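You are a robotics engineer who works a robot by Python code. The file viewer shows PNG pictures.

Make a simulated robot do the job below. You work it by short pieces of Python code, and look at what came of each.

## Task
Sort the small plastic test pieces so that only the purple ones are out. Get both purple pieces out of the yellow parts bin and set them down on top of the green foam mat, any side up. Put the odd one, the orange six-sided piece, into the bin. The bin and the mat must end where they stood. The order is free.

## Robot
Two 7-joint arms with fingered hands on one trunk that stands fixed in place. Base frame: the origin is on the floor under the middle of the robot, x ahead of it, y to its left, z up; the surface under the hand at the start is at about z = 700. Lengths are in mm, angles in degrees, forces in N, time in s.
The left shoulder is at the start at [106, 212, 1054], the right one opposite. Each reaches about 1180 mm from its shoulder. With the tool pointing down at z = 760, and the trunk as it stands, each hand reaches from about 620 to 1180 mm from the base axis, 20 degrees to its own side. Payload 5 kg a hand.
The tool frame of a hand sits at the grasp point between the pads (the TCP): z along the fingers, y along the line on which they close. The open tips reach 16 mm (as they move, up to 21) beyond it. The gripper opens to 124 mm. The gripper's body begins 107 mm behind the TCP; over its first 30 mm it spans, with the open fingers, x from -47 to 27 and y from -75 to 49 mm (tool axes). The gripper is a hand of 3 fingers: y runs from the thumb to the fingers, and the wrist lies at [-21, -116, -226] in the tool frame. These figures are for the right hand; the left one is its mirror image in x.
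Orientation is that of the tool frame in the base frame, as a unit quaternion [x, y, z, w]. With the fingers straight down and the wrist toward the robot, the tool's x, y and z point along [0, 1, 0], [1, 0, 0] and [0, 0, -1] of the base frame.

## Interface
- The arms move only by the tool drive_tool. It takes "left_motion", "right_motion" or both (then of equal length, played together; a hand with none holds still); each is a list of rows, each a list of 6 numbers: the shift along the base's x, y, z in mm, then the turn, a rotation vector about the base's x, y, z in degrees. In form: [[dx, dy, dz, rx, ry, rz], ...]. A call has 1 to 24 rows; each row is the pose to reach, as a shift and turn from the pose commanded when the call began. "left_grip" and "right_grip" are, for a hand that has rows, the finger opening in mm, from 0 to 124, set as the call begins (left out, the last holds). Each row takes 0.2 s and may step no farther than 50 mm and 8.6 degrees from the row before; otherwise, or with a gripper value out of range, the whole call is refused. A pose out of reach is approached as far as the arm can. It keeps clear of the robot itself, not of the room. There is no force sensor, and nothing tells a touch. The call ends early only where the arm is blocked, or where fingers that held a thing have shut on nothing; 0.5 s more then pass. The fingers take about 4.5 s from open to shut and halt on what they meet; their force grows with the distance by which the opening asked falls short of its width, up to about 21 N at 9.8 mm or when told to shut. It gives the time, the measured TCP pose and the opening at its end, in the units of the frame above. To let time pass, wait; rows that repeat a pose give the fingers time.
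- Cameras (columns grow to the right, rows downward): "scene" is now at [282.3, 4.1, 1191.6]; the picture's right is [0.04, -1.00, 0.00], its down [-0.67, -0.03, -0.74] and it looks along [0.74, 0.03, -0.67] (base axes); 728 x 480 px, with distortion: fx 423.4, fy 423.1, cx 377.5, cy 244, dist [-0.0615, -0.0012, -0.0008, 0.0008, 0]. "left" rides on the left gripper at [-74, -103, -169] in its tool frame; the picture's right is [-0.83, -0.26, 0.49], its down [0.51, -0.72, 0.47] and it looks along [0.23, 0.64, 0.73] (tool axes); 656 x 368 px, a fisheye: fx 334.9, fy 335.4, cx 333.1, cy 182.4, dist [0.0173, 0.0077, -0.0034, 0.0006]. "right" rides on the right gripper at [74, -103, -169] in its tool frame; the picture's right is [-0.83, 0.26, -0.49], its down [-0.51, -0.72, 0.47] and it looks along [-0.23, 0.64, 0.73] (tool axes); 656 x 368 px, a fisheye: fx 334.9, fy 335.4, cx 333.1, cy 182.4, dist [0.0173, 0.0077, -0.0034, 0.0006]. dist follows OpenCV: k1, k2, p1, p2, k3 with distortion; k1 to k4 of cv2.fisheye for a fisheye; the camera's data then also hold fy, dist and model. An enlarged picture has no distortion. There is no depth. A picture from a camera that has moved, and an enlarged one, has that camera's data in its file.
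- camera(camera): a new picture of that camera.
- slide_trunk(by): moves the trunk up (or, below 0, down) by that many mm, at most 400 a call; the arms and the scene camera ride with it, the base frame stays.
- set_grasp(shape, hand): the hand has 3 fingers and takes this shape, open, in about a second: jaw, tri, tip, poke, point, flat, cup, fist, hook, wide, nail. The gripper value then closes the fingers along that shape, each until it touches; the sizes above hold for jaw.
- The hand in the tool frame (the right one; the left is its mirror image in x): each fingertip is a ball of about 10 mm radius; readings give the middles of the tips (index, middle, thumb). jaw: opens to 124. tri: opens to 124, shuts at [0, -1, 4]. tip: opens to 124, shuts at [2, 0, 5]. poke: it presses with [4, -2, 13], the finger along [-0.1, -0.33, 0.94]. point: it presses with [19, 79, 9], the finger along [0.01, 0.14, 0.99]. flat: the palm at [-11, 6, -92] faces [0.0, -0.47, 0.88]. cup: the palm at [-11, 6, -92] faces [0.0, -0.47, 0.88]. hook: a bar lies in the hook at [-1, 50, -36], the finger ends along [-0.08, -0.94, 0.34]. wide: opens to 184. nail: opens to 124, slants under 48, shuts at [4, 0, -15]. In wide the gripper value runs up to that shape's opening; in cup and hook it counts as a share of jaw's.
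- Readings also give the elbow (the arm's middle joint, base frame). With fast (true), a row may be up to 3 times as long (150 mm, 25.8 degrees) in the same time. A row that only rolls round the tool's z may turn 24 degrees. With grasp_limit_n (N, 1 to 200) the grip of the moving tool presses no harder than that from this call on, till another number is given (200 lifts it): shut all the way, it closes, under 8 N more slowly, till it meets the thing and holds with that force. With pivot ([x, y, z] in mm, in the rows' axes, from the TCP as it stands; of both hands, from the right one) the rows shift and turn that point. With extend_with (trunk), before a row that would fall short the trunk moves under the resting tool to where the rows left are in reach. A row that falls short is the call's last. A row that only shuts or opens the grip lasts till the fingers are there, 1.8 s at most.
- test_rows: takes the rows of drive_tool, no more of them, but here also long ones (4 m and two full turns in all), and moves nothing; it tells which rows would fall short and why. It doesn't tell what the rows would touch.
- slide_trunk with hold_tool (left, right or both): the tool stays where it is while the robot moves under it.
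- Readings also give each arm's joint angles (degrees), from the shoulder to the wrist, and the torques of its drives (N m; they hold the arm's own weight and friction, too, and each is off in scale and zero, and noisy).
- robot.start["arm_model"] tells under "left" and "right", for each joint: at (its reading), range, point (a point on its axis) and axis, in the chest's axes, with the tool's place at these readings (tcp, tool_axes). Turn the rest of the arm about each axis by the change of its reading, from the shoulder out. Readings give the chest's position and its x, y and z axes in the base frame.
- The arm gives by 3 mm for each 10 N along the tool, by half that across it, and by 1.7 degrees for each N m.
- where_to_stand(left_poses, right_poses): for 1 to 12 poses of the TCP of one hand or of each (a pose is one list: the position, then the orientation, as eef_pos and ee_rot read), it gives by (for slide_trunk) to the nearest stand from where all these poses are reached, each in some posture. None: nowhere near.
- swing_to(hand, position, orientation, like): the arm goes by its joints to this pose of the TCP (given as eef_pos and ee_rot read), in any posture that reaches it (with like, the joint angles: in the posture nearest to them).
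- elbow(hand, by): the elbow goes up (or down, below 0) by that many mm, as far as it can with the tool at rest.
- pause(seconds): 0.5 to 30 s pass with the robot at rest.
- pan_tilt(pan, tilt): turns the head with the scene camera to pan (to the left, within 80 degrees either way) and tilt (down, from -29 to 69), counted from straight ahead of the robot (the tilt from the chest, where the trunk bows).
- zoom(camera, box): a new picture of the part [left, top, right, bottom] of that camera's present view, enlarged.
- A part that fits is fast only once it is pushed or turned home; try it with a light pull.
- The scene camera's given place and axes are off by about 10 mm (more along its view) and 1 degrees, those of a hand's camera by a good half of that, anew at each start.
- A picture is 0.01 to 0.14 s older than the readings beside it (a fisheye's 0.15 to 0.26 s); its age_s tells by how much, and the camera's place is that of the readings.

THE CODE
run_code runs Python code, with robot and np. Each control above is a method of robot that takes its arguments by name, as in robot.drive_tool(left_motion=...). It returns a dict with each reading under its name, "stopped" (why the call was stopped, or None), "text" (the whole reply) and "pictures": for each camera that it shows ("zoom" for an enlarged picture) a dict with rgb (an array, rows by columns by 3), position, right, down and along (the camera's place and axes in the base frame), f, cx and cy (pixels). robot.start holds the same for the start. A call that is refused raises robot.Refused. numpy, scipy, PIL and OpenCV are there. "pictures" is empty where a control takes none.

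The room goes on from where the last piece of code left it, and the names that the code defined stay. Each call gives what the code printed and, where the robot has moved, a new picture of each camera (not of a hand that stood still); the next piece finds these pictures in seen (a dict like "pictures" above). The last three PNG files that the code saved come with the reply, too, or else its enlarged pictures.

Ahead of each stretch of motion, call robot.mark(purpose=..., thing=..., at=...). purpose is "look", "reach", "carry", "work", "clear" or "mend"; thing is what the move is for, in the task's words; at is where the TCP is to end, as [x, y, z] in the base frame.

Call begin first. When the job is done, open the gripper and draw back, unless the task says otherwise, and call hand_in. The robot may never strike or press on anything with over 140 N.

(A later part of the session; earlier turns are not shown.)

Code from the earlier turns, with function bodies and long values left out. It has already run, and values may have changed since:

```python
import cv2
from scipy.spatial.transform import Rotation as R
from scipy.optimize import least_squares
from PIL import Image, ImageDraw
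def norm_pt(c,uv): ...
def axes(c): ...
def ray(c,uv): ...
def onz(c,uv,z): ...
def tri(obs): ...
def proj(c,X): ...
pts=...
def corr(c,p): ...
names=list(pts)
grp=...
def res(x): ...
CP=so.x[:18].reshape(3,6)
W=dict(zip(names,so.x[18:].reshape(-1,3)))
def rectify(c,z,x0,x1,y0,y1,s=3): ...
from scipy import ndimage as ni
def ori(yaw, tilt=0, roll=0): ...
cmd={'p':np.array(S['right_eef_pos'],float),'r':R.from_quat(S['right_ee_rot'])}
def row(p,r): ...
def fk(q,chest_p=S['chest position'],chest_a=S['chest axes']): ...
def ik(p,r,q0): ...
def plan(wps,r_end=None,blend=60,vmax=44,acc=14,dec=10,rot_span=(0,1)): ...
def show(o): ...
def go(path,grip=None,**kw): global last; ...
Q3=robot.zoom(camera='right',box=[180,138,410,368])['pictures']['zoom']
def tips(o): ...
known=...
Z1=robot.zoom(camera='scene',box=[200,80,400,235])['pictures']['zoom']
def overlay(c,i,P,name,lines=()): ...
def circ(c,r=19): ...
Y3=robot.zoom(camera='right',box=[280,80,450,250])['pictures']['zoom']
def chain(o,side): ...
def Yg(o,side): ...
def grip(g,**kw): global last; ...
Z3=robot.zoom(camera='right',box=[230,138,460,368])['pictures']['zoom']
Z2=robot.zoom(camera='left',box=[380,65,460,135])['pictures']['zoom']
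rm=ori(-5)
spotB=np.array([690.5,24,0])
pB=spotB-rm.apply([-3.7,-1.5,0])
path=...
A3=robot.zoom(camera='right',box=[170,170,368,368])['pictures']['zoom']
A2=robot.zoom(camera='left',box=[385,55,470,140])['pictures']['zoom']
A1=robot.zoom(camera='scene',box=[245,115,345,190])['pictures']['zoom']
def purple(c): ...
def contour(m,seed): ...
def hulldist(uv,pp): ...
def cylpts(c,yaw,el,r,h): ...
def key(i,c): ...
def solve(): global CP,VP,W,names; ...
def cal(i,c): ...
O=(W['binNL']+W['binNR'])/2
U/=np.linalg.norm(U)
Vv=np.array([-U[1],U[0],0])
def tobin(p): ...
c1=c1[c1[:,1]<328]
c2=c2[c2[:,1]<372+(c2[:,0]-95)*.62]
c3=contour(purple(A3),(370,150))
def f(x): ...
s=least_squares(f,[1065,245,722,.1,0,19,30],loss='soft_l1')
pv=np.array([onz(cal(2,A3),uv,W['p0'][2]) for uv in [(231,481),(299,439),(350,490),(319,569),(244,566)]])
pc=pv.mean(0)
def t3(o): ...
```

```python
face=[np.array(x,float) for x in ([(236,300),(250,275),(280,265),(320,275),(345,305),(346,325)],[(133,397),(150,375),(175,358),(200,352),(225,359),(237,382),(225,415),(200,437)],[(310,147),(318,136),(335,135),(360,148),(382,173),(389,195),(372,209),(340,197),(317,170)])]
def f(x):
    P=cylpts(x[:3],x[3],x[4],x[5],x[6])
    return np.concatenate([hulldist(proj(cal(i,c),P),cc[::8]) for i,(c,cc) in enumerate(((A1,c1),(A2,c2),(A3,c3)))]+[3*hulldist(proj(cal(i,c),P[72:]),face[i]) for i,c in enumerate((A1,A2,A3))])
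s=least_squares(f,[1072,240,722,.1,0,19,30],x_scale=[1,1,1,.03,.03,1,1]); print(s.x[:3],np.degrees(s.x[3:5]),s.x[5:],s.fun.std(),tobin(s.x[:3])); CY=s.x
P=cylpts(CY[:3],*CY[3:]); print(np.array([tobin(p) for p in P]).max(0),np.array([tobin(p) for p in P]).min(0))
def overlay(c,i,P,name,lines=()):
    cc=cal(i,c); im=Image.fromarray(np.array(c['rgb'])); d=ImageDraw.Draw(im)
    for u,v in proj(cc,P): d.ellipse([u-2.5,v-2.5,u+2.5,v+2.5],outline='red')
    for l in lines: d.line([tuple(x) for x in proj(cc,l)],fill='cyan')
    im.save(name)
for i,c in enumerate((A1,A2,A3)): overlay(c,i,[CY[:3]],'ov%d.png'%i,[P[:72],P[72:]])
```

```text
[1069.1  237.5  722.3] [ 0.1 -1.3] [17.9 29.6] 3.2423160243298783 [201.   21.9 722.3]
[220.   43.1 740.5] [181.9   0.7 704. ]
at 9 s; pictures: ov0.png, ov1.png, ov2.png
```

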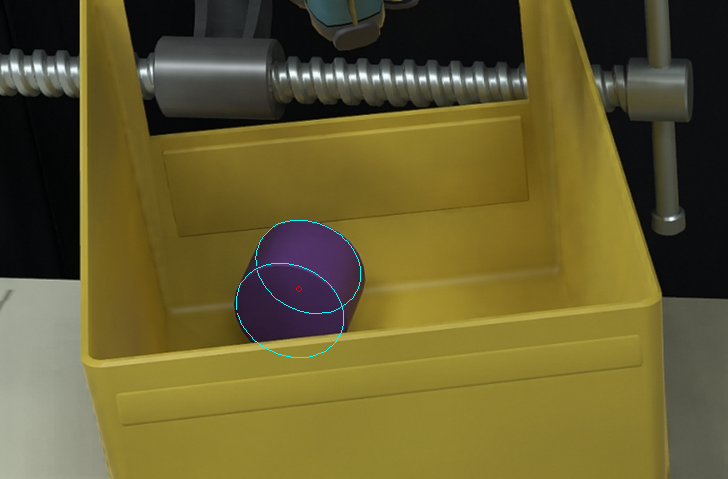

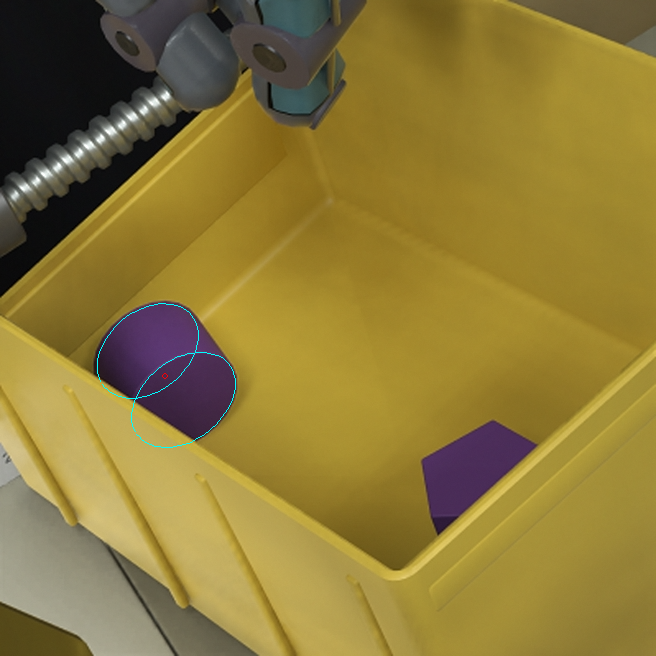

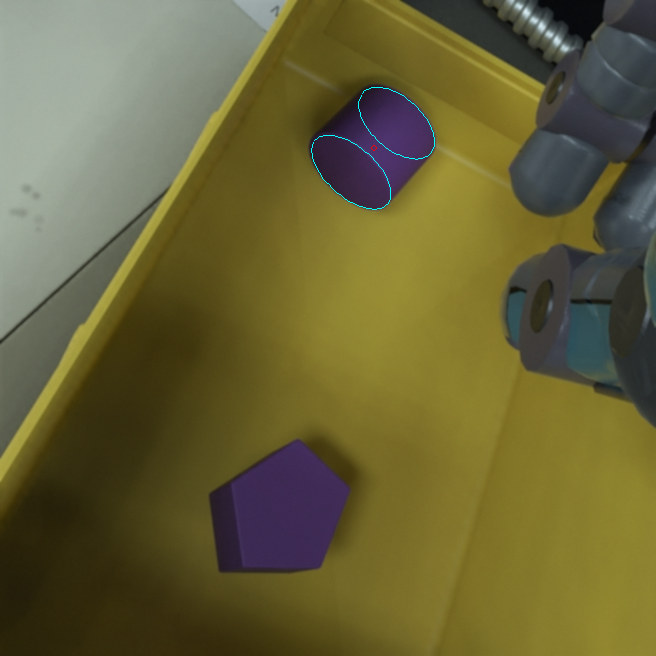

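```python
def go(path,grip=None,tol=5,**kw):
    global last
    assert len(path)<=24,len(path)
    a=dict(right_motion=[row(p,r) for p,r in path],**kw)
    if grip is not None: a['right_grip']=grip
    last=robot.drive_tool(**a)
    cmd['p'],cmd['r']=np.array(path[-1][0],float),path[-1][1]
    show(last); print(' tau',last['right_joint torques'])
    if last['stopped'] or np.linalg.norm(cmd['p']-last['right_eef_pos'])>tol:
        if last['stopped']: cmd['p']=np.array(last['right_eef_pos'],float); cmd['r']=R.from_quat(last['right_ee_rot'])
        raise RuntimeError('fell short')
    return last
rd=ori(19,-8,4)
fm=np.array([1067.5,237.5,722.0])+25.3*np.array([0,-np.sin(np.radians(4)),np.cos(np.radians(4))])-[0,0,2.5]
pd_=fm-rd.apply([-3.7,18,5.2]); print(pd_,tobin(fm))
path=plan([pd_+[0,0,70],pd_],rd,blend=[(50,40)],vmax=26,acc=10,dec=4,rot_span=(0,.7))
print(len(path),robot.test_rows(right_motion=[row(*s) for s in path])['text'])
robot.mark(purpose='mend',thing='purple cylinder that slipped back into the bin',at=[float(x) for x in pd_])
go(path,grip=16,grasp_limit_n=200); print(tips(last))
Z3=robot.zoom(camera='right',box=[230,138,460,368])['pictures']['zoom']
Z2=robot.zoom(camera='left',box=[380,65,460,135])['pictures']['zoom']
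Z1=robot.zoom(camera='scene',box=[245,105,345,180])['pictures']['zoom']
```

```text
[1048.8  232.8  747.6] [198.9  20.6 744.7]
10 every row is in reach
right fingertips at the last pose, as now bent (base frame): [[1055.0, 245.0, 745.0], [1063.0, 223.0, 743.0], [1038.0, 230.0, 742.0]]
t 11.9 stopped None pos [1048.1, 232.7, 753.1] cmd [1048.8  232.8  747.6] roterr [ 0.1 -0.6 -0.2] gap 16.0
 tips [[8.4, 16.5, 4.5], [-14.5, 16.1, 3.6], [-0.1, -18.2, 3.1]] q [118.6, -7.1, -83.2, 35.1, 59.2, -44.7, 32.7] elbow [570.9, -118.1, 984.9] chest [89.1, -0.4, 1068.3]
 tau [48.74, -3.27, 6.37, 4.89, 0.14, 0.17, 0.11]
Traceback (most recent call last):
  File "code23", line 20, in <module>
    go(path,grip=16,grasp_limit_n=200); print(tips(last))
    ~~^^^^^^^^^^^^^^^^^^^^^^^^^^^^^^^^
  File "code23", line 12, in go
    raise RuntimeError('fell short')
RuntimeError: fell short
at 12 s; pictures: scene, right
```

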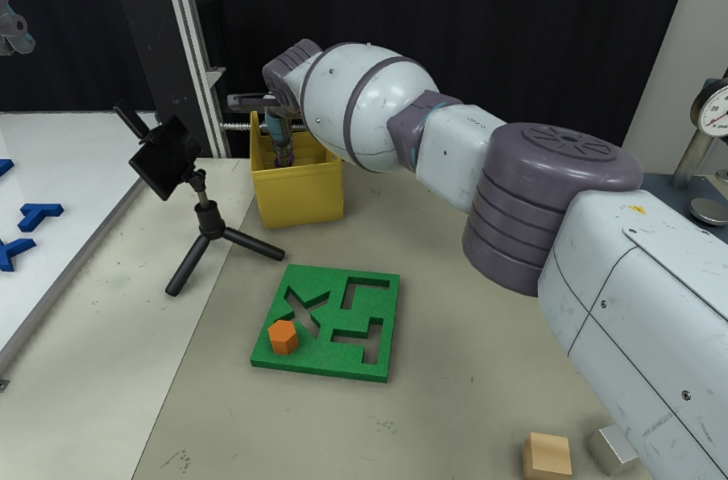

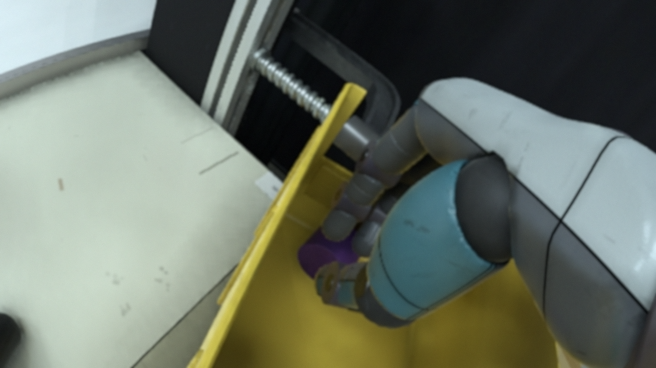

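```python
print(tips(last))
def look():
    global Z1,Z2,Z3
    Z3=robot.zoom(camera='right',box=[230,138,460,368])['pictures']['zoom']
    Z2=robot.zoom(camera='left',box=[385,65,470,140])['pictures']['zoom']
    Z1=robot.zoom(camera='scene',box=[245,105,345,180])['pictures']['zoom']
look()
```

```text
[[1061.3  246.4  751.7]
 [1068.4  224.6  751. ]
 [1031.5  227.2  747.3]]
at 12 s; pictures: 066_zoom.png, 067_zoom.png, 068_zoom.png
```

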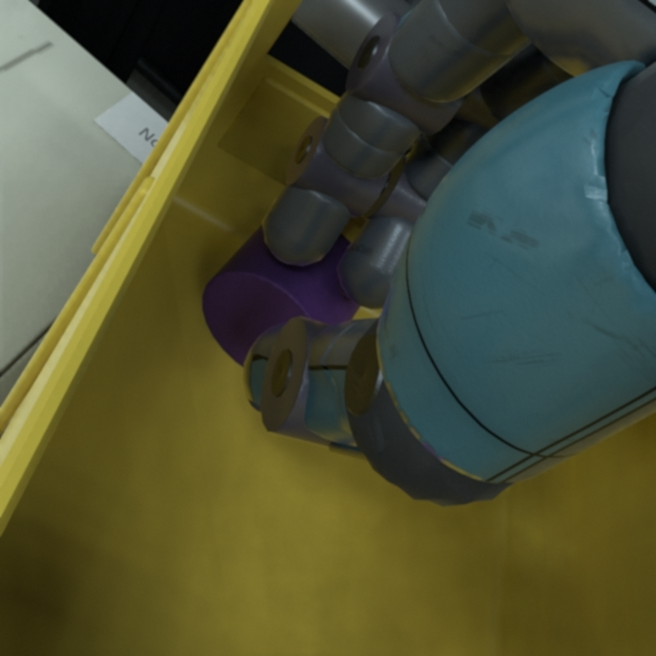

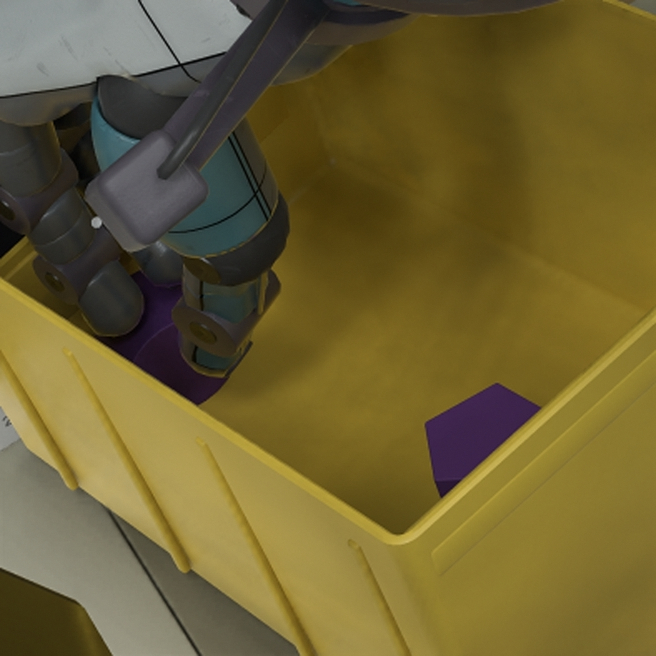

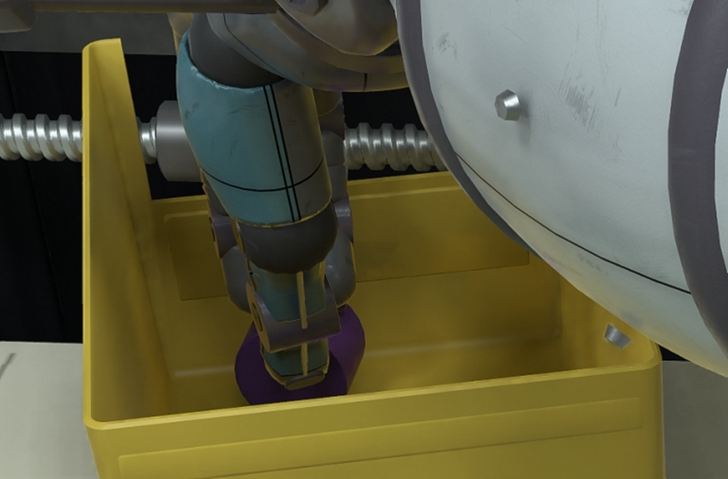

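```python
pe=cmd['p']-49*U-8*Vv+[0,0,0.7]
robot.mark(purpose='mend',thing='purple cylinder, drawn away from the bin wall',at=[float(x) for x in pe])
go(plan([pe],vmax=8,acc=4,dec=4),tol=12); print(tips(last))
look()
```

```text
t 14.0 stopped None pos [1004.4, 212.7, 747.6] cmd [1003.8  212.   748.3] roterr [-0.  -0.1 -0.2] gap 15.1
 tips [[8.6, 16.6, 5.0], [-15.1, 17.9, 4.7], [-0.1, -18.2, 3.1]] q [118.1, 2.2, -86.0, 54.3, 53.4, -49.1, 44.8] elbow [578.7, -194.2, 980.0] chest [89.3, 0.4, 1069.7]
 tau [55.59, -2.98, 14.56, 3.65, -0.59, 0.73, 0.18]
[[1017.7  226.7  745.6]
 [1026.7  204.7  744.4]
 [ 987.7  207.1  742. ]]
at 14 s; pictures: scene, right, 070_zoom.png, 071_zoom.png, 072_zoom.png
```

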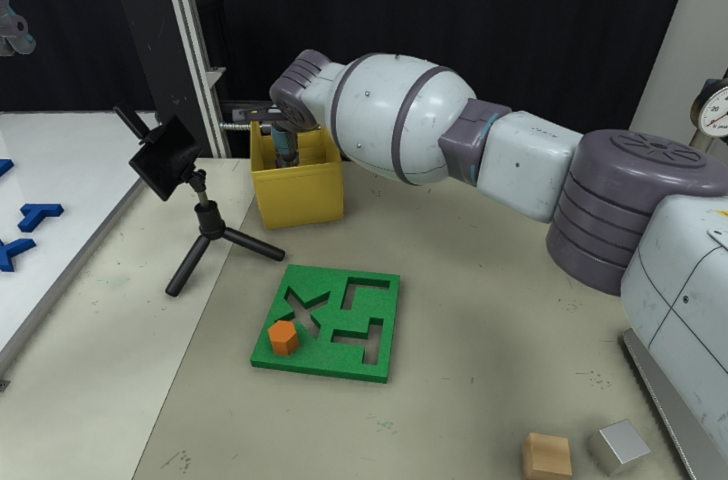

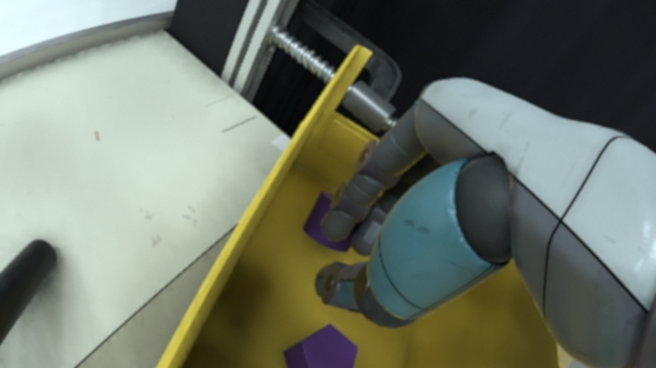

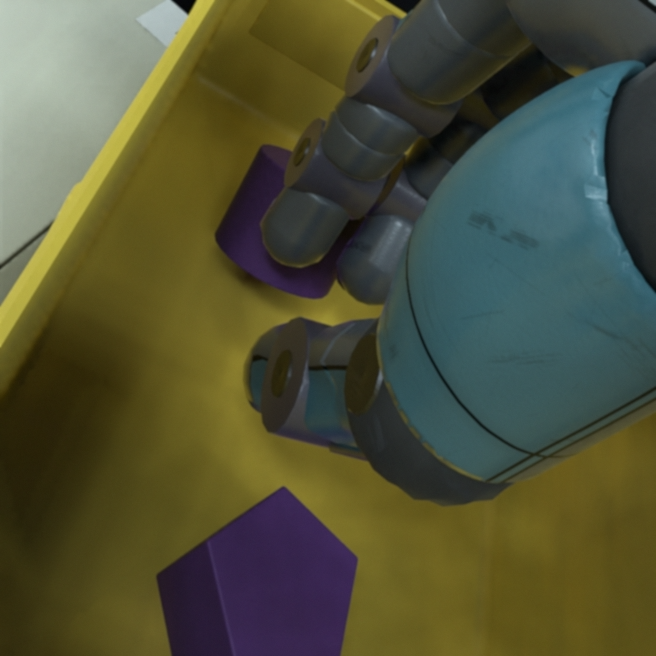

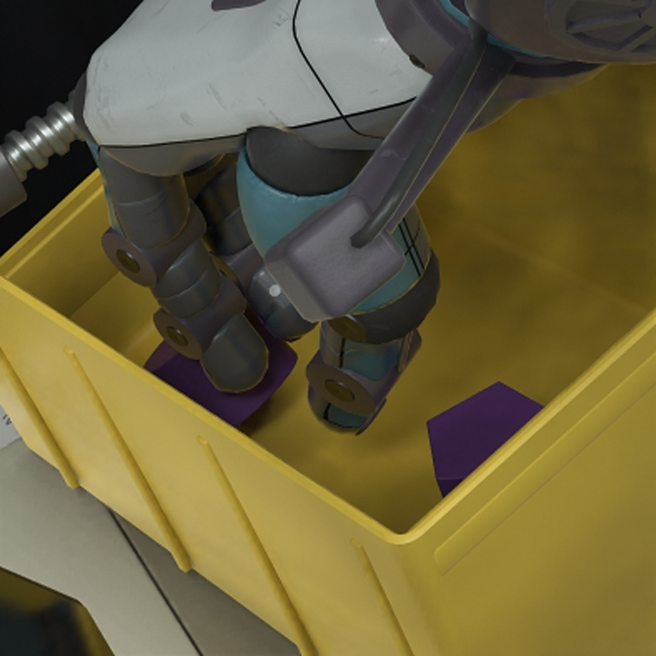

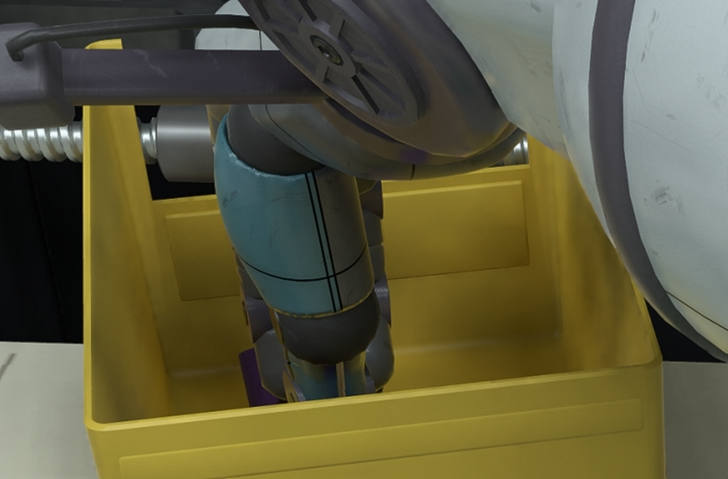

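```python
s3=np.array([(264,146),(278,146),(255,158),(240,186),(225,215),(215,236),(222,252),(245,272),(280,290),(315,298),(328,292),(335,277)],float)
s2=np.array([(145,367),(155,350),(240,425),(270,398),(290,373),(298,355),(292,344)],float)
s1=np.array([(238,353),(243,380),(249,403),(250,349)],float)
def f(x):
    P=cylpts(x[:3],x[3],x[4],18,30)
    return np.r_[np.concatenate([hulldist(proj(cal(i,c),P),cc) for i,(c,cc) in enumerate(((Z1,s1),(Z2,s2),(Z3,s3)))]),3*(P[:,2].min()-704)]
s=least_squares(f,[1045,237,726,0,.9],x_scale=[1,1,1,.03,.03]); print(s.x[:3],np.degrees(s.x[3:5]),s.fun.std(),tobin(s.x[:3]))
P=cylpts(s.x[:3],s.x[3],s.x[4],18,30); pvt=P[P[:,2].argmin()]; up=pvt-18*np.array([np.cos(s.x[3]),np.sin(s.x[3]),0]); print(pvt,up,tobin(up))
print(proj(cal(2,Z3),[W['p0'],W['p1'],W['p2']]))
```

```text
[1039.1  230.1  727.1] [25.4 55.5] 2.909106373672332 [170.1  22.8 727.1]
[1044.9  232.8  704.5] [1028.6  225.1  704.5] [158.6  20.8 704.5]
[[206.6 534.5]
 [282.6 480.2]
 [356.1 552.4]]
at 14 s; pictures: none, as the robot has not moved
```

```python
rc=ori(19,-2,0)
ph=np.array([1028.6,225.1,772])+rc.apply([3.7,0,0])
robot.mark(purpose='mend',thing='purple cylinder, let down upright to grip it anew',at=[float(x) for x in ph])
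go(plan([cmd['p']+[-16,-7,15],ph],rc,blend=12,vmax=12,acc=3,dec=5,rot_span=(.3,1)),grip=52)
Z3=robot.zoom(camera='right',box=[230,138,460,368])['pictures']['zoom']
Z2=robot.zoom(camera='left',box=[385,65,470,140])['pictures']['zoom']
Z1=robot.zoom(camera='scene',box=[245,105,345,180])['pictures']['zoom']
```

```text
t 16.2 stopped None pos [1026.3, 229.8, 773.1] cmd [1027.4  228.6  772. ] roterr [ 0.2  0.1 -0.1] gap 49.8
 tips [[9.8, 35.3, 4.6], [-14.9, 36.4, 4.8], [-0.4, -36.7, 3.7]] q [121.0, -8.2, -83.1, 35.4, 61.3, -54.1, 30.6] elbow [571.9, -105.3, 1007.9] chest [89.0, 0.5, 1069.7]
 tau [56.64, -1.68, 9.01, 4.33, -0.31, 0.85, 0.29]
at 16 s; pictures: scene, right, 075_zoom.png, 076_zoom.png, 077_zoom.png
```

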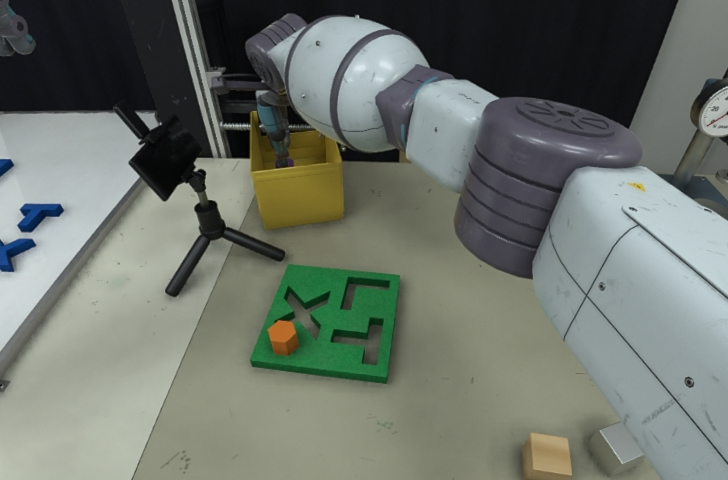

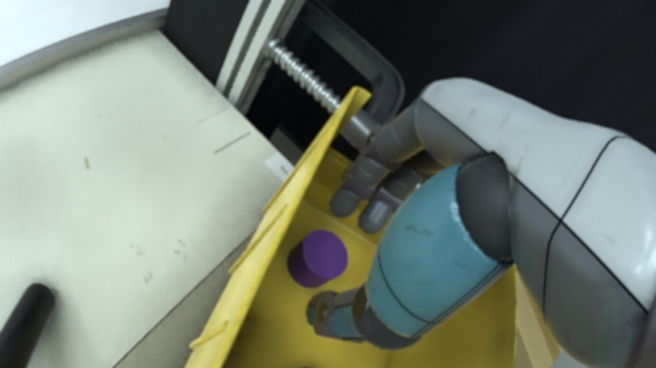

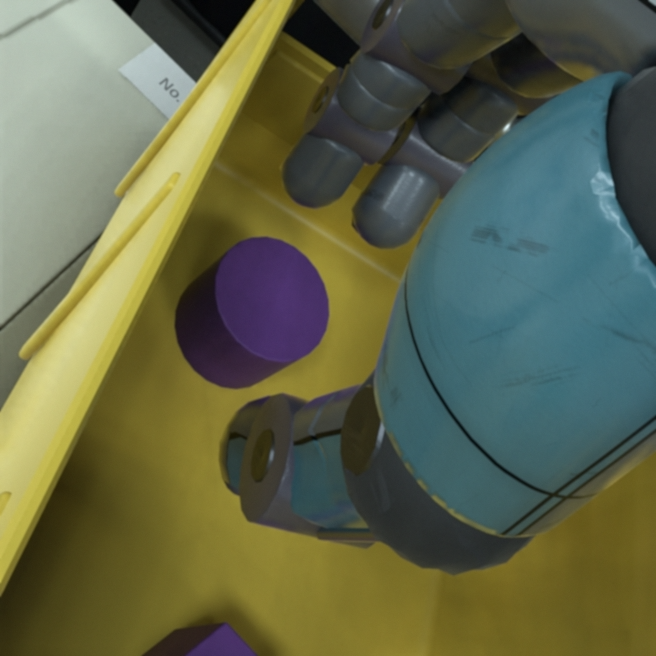

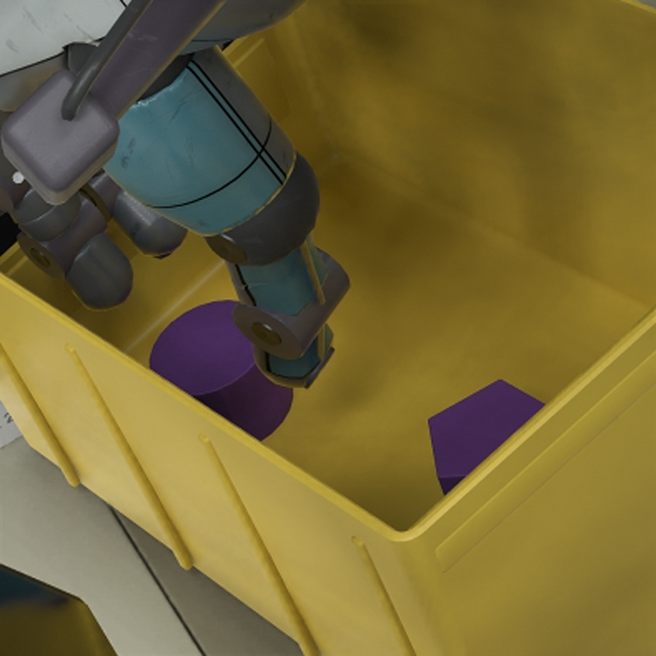

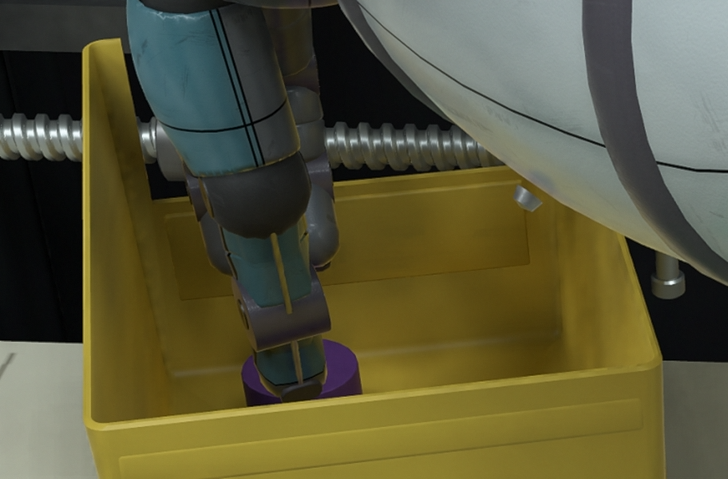

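```python
c3=contour(purple(Z3),(270,300))
s2=np.array([(149,360),(160,335),(190,310),(225,300),(293,395),(280,425)],float)
s1=np.array([(243,368),(252,352),(335,342),(356,355),(361,390),(246,400)],float)
def f(x):
    P=cylpts(x[:3],0,np.pi/2,18,30)
    return np.concatenate([hulldist(proj(cal(i,c),P),cc) for i,(c,cc) in enumerate(((Z1,s1),(Z2,s2),(Z3,c3[::25])))])
s=least_squares(f,[1029,225,718]); print(s.x,s.fun.std(),tobin(s.x),onz(cal(2,Z3),(272,299),733))
cy2=s.x.copy()
assert np.hypot(*(cy2[:2]-[1028.6,225.1]))<5
rc=ori(19,-4,0)
g2=np.array([cy2[0],cy2[1],719.5])-rc.apply([-3.7,2,5]); print(g2)
robot.mark(purpose='reach',thing='purple cylinder in the yellow parts bin',at=[float(x) for x in g2])
go(plan([g2+[0,0,30],g2],rc,blend=15,vmax=16,acc=8,dec=4,rot_span=(0,.6)),grip=47,tol=12)
look()
```

```text
[1046.9  231.3  715.9] 6.178828366297201 [177.9  21.8 715.9] [1043.1  232.2  733. ]
Traceback (most recent call last):
  File "code28", line 10, in <module>
    assert np.hypot(*(cy2[:2]-[1028.6,225.1]))<5
           ^^^^^^^^^^^^^^^^^^^^^^^^^^^^^^^^^^^^^
AssertionError
at 16 s; pictures: none, as the robot has not moved
```

```python
hov3=last
def nomtips(o):
    t=np.array(o['right_fingertips'],float); t[:,0]=[8.5,-15.6,0]; t[:,2]=[5,4.9,3.8]
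    return np.array(o['right_eef_pos'])+R.from_quat(o['right_ee_rot']).apply(t)
tp=nomtips(last)
known+=[(2,Z3,(315,175),tp[0],4),(2,Z3,(388,213),tp[1],4),(1,Z2,(102,279),tp[0],4),(1,Z2,(158,227),tp[1],4),(0,Z1,(308,237),tp[1],4)]
pts['p0']+=[(1,Z2,(438,477))]; pts['p1']+=[(1,Z2,(428,421)),(2,Z3,(226,623))]; pts['p2']+=[(1,Z2,(501,379))]
pts['fFL']+=[(0,Z1,(173,375))]; pts['fFR']+=[(0,Z1,(560,336)),(1,Z2,(336,158))]
pts['cyl2']=[(0,Z1,(300,369)),(1,Z2,(213,347)),(2,Z3,(272,299))]; grp['pur'].append('cyl2')
solve()
O=(W['binNL']+W['binNR'])/2
for k in ('matA','matB','matC','matD','cyl','cyl2','p0','p1','p2','h0','h3','binNL','binNR','fFL','fFR'): print(k,W[k],tobin(W[k]))
def f(x):
    P=cylpts(x[:3],0,np.pi/2,x[3],x[4])
    return np.concatenate([hulldist(proj(cal(i,c),P),cc) for i,(c,cc) in enumerate(((Z1,s1),(Z2,s2),(Z3,c3[::25])))])
s=least_squares(f,[1045,232,718,18,30]); print(s.x,s.fun.std(),tobin(s.x[:3])); print(s.fun)
P=cylpts(s.x[:3],0,np.pi/2,*s.x[3:])
for i,c in enumerate((Z1,Z2,Z3)): overlay(c,i,list(tp)+[W['p1'],W['cyl2']],'ov%d.png'%i,[P[:72],P[72:]])
```

```text
[[-1.18, -4.15, 8.14, -0.07, 0.11, -0.25], [-1.32, -0.42, -3.49, -0.21, -0.15, -0.46], [0.07, -2.31, 6.21, -0.38, -0.06, 0.2]] 36.472979338479924
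matA [765.7 168.3 714.5] [-110.4   36.9  714.5]
matB [750.7 -10.6 714.5] [-172.8 -131.4  714.5]
matC [571.7   4.2 714.4] [-341.3  -69.2  714.4]
matD [587.  183.5 714.3] [-278.5   99.4  714.3]
cyl [1031.8  204.9  733.1] [155.8   0.9 733.1]
cyl2 [1043.4  230.8  733.1] [173.9  22.7 733.1]
p0 [949.8 201.7 733.2] [ 75.9  19.8 733.2]
p1 [970.5 193.9 733. ] [ 93.8   6.8 733. ]
p2 [969.5 171.7 733.1] [ 86.9 -14.4 733.1]
h0 [629.5 149.2 745.9] [-246.7   55.1  745.9]
h3 [595.4 133.1 745.8] [-283.9   48.6  745.8]
binNL [861.7 233.5 823.9] [ -0.5  74.1 823.9]
binNR [902.2  91.1 823.5] [  0.5 -74.1 823.5]
fFL [1081.4  287.3  705.6] [225.7  66.9 705.6]
fFR [1120.5  157.8  702.9] [228.6 -68.2 702.9]
[1045.5  230.8  718.8   17.2   30.6] 6.015795620990535 [176.   22.2 718.8]
[  4.8   3.   -1.8   3.3   3.    7.3   4.7   0.7  -1.   -0.5   4.7   5.9   3.6   7.5   0.1 -16.4 -18.4  -1.4   4.9   1.7  -8.2  -4.8   3.5  -0.6
  -2.1  -2.7  -1.7   0.7]
at 16 s; pictures: ov0.png, ov1.png, ov2.png
```

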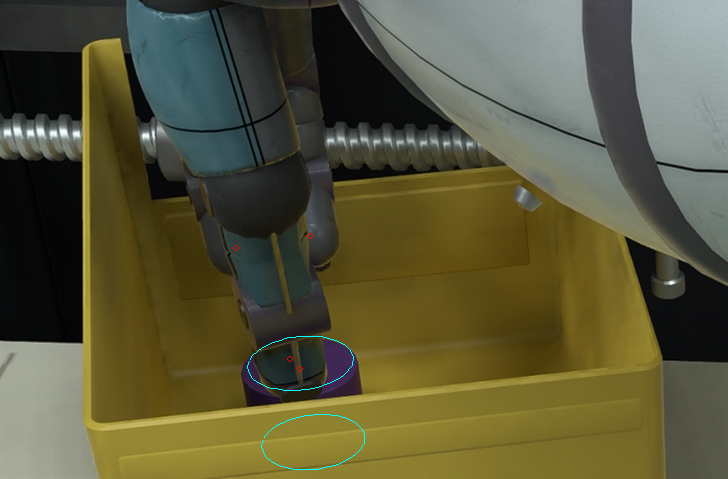

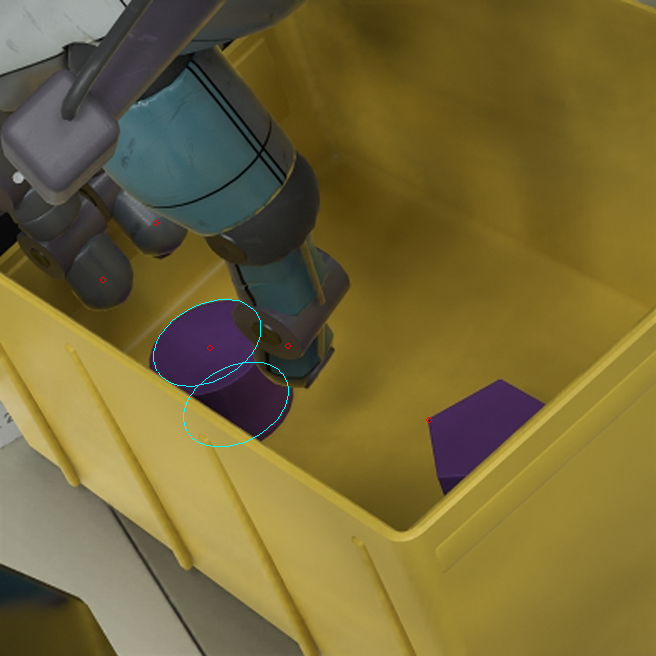

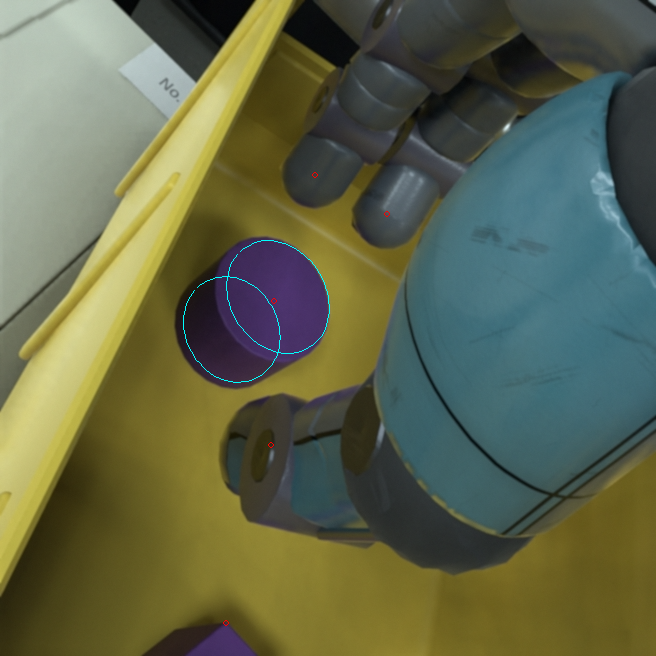

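```python
from scipy.interpolate import PchipInterpolator
o_,d_=ray(cal(0,Z1),(128,20)); k=(118-(o_-O)@U)/(d_@U); side=tobin(o_+k*d_); print('thumb left side',side,'tcp',tobin(np.array(last['right_eef_pos'])))
assert side[1]<62
def frombin(s_,l_,z_): p=O+s_*U+l_*Vv; p[2]=z_; return p
off=np.array([-3.6,30.5,5]); b0=tobin(cmd['p']+cmd['r'].apply(off))
K=np.array([[0,*b0,-2],[3,200,22.7,750,-8],[5,200,22.7,735,-8],[8,191,22.2,726,-5.5],[11,183,21.7,721,-3]])
ip=PchipInterpolator(K[:,0],K[:,1:]); path=[]
for n in range(1,12):
    v=ip(n); r=ori(19,v[3]); path.append((frombin(*v[:3])-r.apply(off),r))
print(robot.test_rows(right_motion=[row(*s) for s in path])['text'])
robot.mark(purpose='mend',thing='purple cylinder, gripped anew in the bin',at=[float(x) for x in path[-1][0]])
go(path,grip=41,tol=12)
look()
```

```text
thumb left side [118.   52.4 879.9] tcp [157.2  26.3 773.1]
every row is in reach
right fingertips at the last pose, as now bent (base frame): [[1053.0, 246.0, 722.0], [1061.0, 224.0, 722.0], [988.0, 214.0, 719.0]]
t 18.9 stopped None pos [1021.6, 226.0, 725.1] cmd [1022.2  225.6  724.4] roterr [-0.1 -0.1 -0.2] gap 41.4
 tips [[9.3, 30.0, 4.6], [-15.3, 30.5, 4.9], [-0.2, -31.2, 3.5]] q [118.3, -6.8, -86.1, 38.0, 58.6, -50.8, 34.6] elbow [569.3, -122.7, 983.4] chest [88.9, 0.6, 1069.9]
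 tau [55.98, -3.61, 10.18, 2.64, -0.26, 0.73, 0.17]
at 19 s; pictures: scene, right, 081_zoom.png, 082_zoom.png, 083_zoom.png
```

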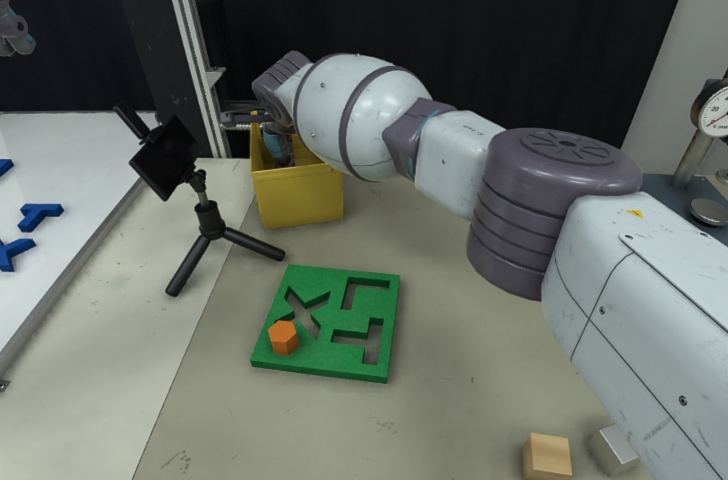

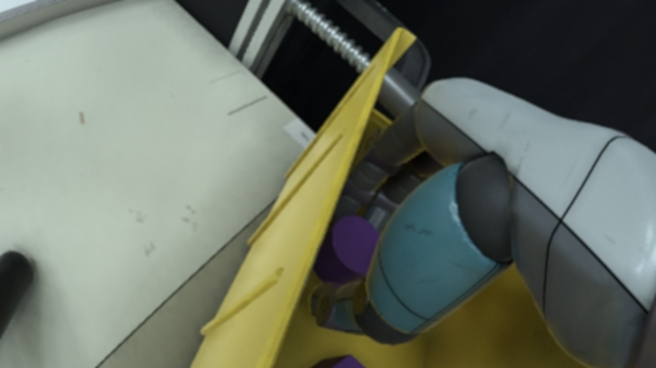

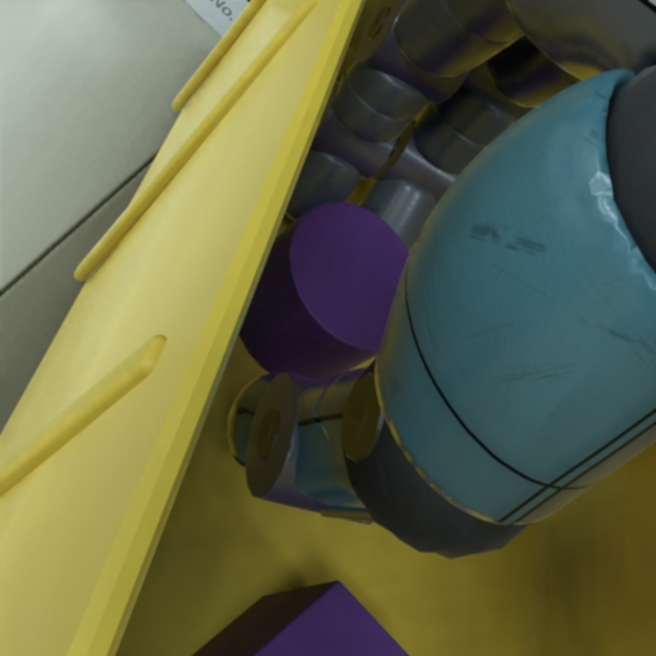

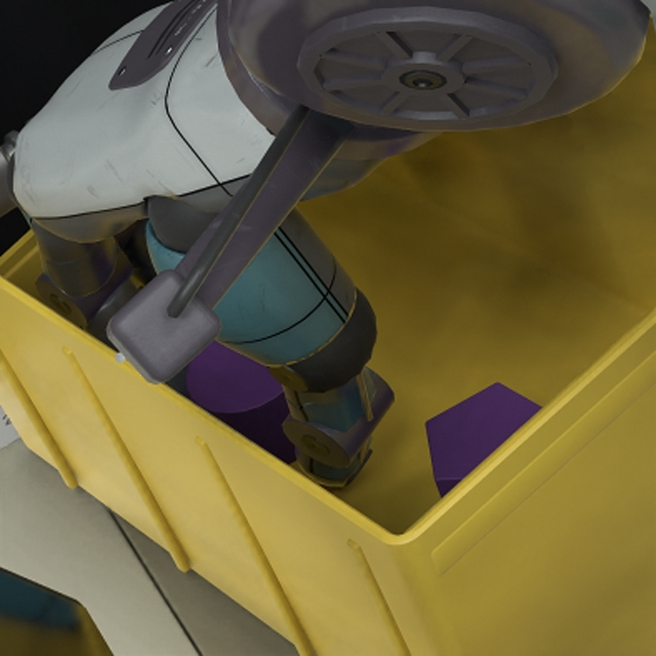

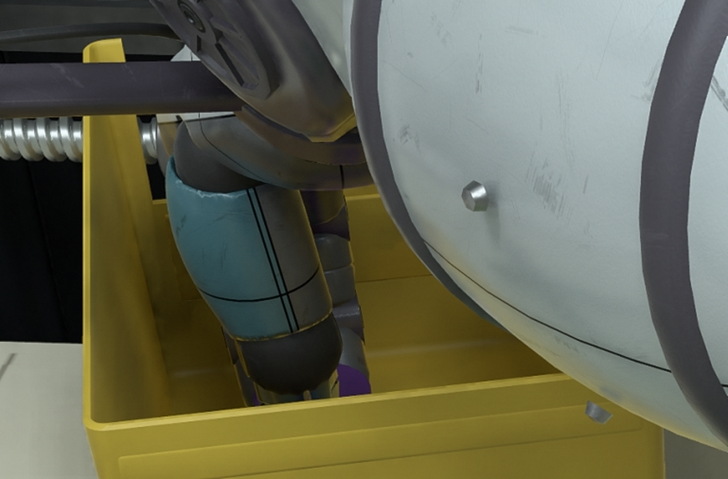

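```python
grip(0,grasp_limit_n=5)
look()
```

```text
t 20.2 stopped None pos [1021.7, 226.1, 725.2] cmd [1022.2  225.6  724.4] roterr [-0.2 -0.1 -0.4] gap 32.0
 tips [[9.1, 25.0, 5.0], [-15.0, 24.4, 5.2], [0.5, -26.6, 2.5]] q [118.3, -6.8, -86.1, 38.0, 58.6, -50.7, 34.6] elbow [567.9, -119.8, 981.0] chest [89.0, 0.4, 1069.8]
[55.79, -3.64, 9.97, 4.02, -0.49, 0.83, 0.21]
at 20 s; pictures: scene, right, 086_zoom.png, 087_zoom.png, 088_zoom.png
```

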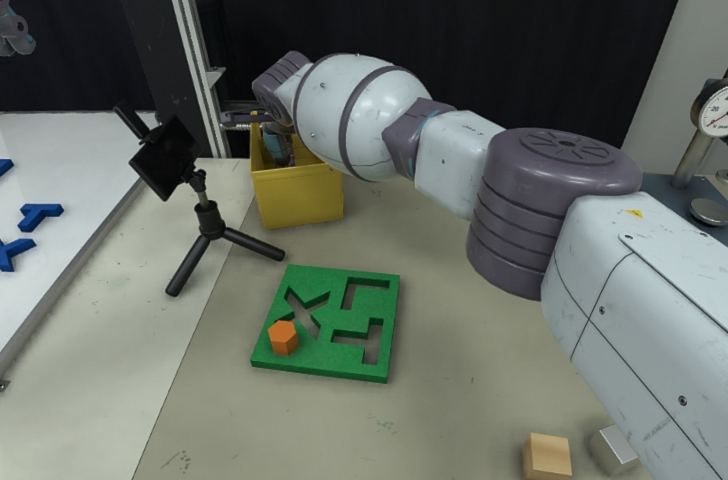

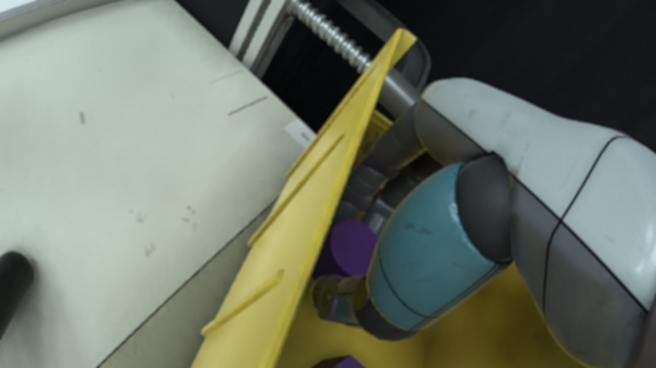

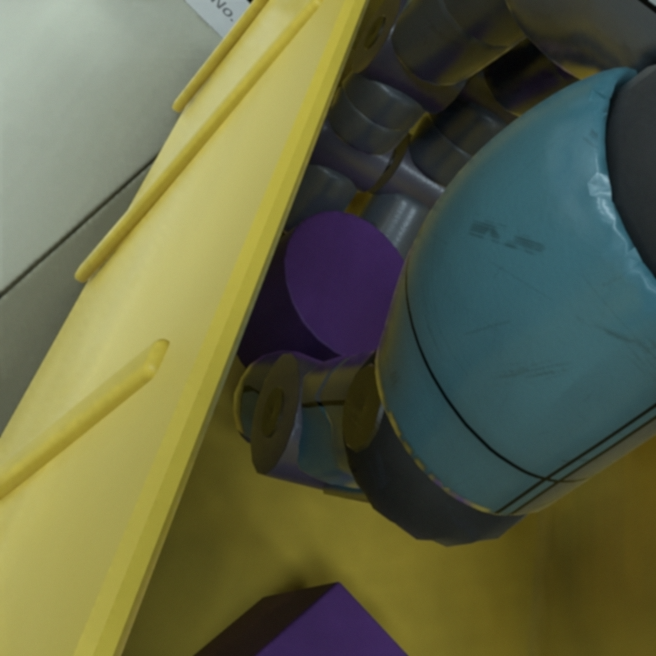

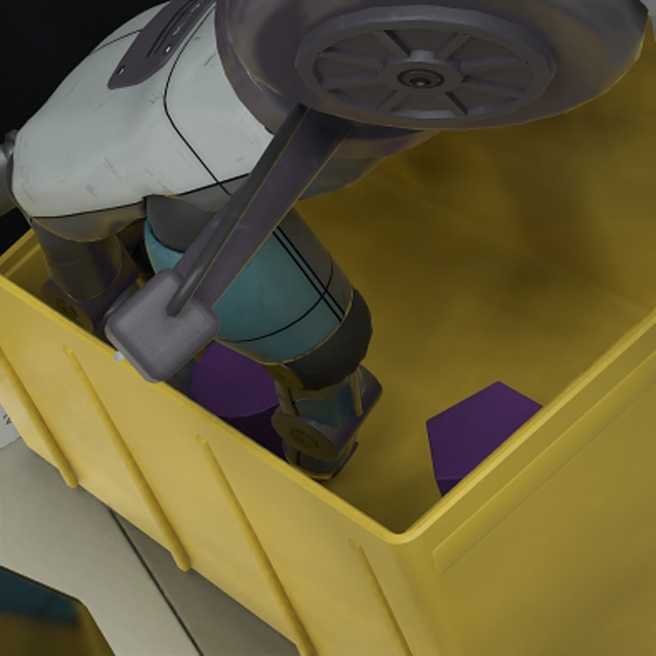

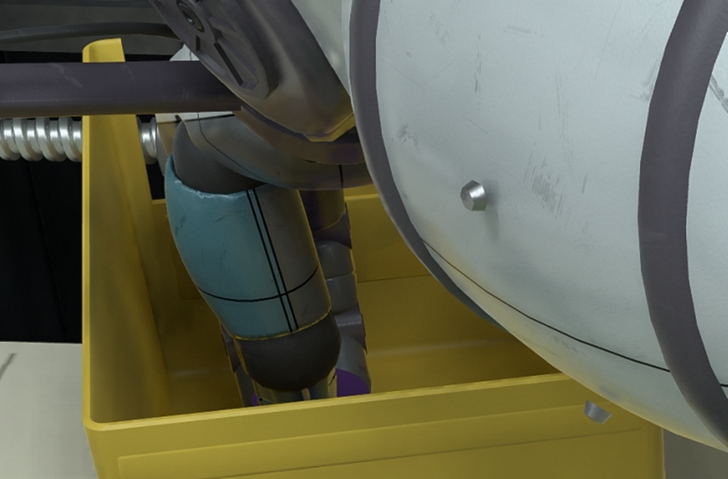

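```python
held2=last; Hh=Z3
rm=ori(-5,-3)
spotB=np.array([692.5,24.5,0])
pB=spotB-rm.apply([-3.3,0,7]); pB[2]=737
robot.mark(purpose='carry',thing='purple cylinder onto the green foam mat',at=[float(x) for x in pB])
go([(cmd['p']+[0,0,h],cmd['r']) for h in (1,4,10,18,26,34,42)])
look()
```

```text
t 22.1 stopped None pos [1023.6, 226.5, 766.9] cmd [1022.2  225.6  766.4] roterr [-0.2 -0.1 -0.4] gap 30.2
 tips [[9.1, 25.0, 5.0], [-15.0, 24.4, 5.2], [0.1, -27.1, 3.6]] q [120.5, -6.3, -84.2, 39.5, 59.0, -53.7, 34.0] elbow [575.2, -120.5, 1001.5] chest [89.0, 0.4, 1069.8]
 tau [56.44, -2.71, 10.37, 3.71, -0.44, 0.74, 0.26]
at 22 s; pictures: scene, right, 091_zoom.png, 092_zoom.png, 093_zoom.png
```

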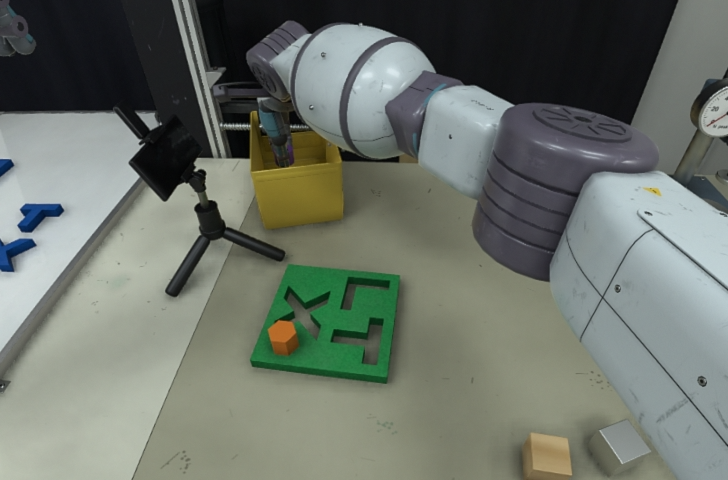

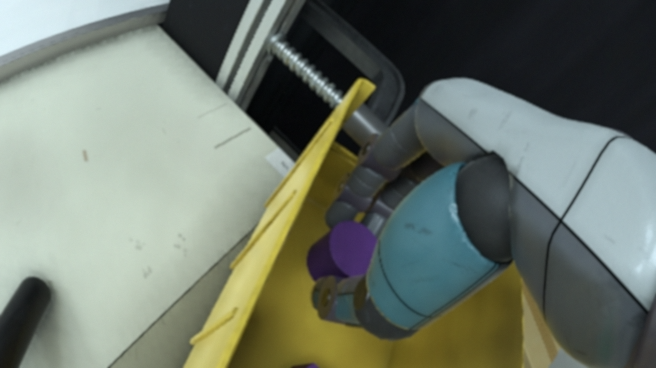

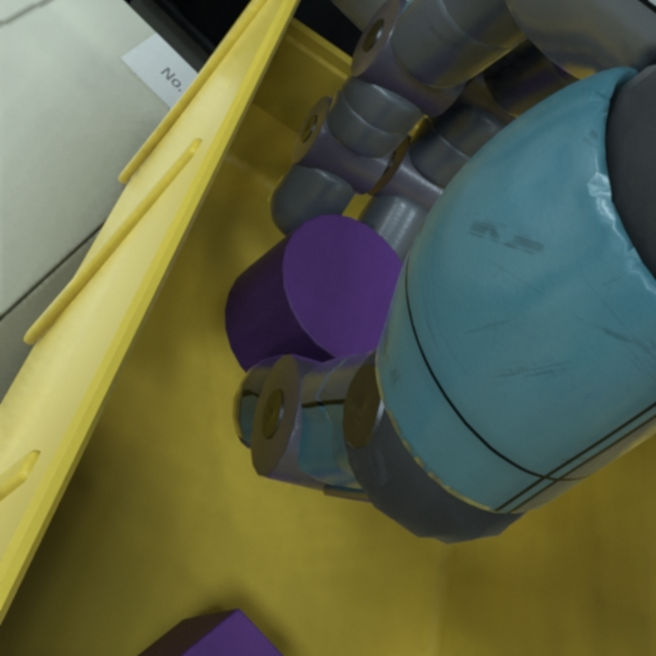

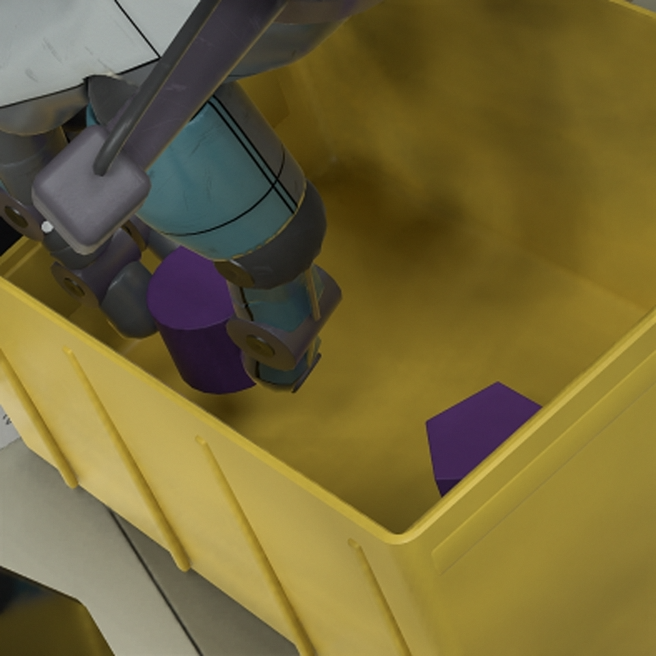

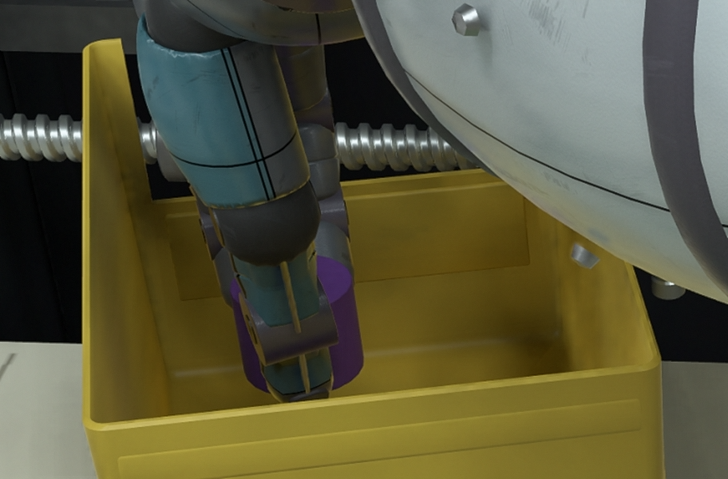

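```python
pB[2]=736.7
path=plan([[cmd['p'][0],cmd['p'][1]-3,880],[pB[0],pB[1],865],pB],rm,blend=[(65,70),(110,95)],vmax=38,acc=8,dec=5,rot_span=(0.2,0.85))
print(len(path),robot.test_rows(right_motion=[row(*s) for s in path])['text'])
go(path)
def lookm():
    global Z1,Z2,Z3
    Z3=robot.zoom(camera='right',box=[200,138,430,368])['pictures']['zoom']
    Z2=robot.zoom(camera='left',box=[500,120,656,286])['pictures']['zoom']
    Z1=robot.zoom(camera='scene',box=[235,240,435,390])['pictures']['zoom']
lookm()
```

```text
21 every row is in reach
right fingertips at the last pose, as now bent (base frame): [[718.0, 35.0, 733.0], [716.0, 11.0, 733.0], [666.0, 31.0, 732.0]]
t 26.6 stopped None pos [693.7, 29.0, 739.0] cmd [692.4  27.8 736.7] roterr [-0.2  0.1 -0. ] gap 30.2
 tips [[7.4, 23.8, 4.9], [-16.0, 24.1, 5.3], [-1.2, -27.3, 3.4]] q [119.1, 30.3, -93.9, 120.1, 39.8, -90.9, 96.1] elbow [530.4, -421.2, 988.7] chest [89.0, 0.4, 1069.4]
 tau [41.97, 0.8, 15.57, 3.28, -1.18, -0.43, 0.19]
at 27 s; pictures: scene, right, 097_zoom.png, 098_zoom.png, 099_zoom.png
```

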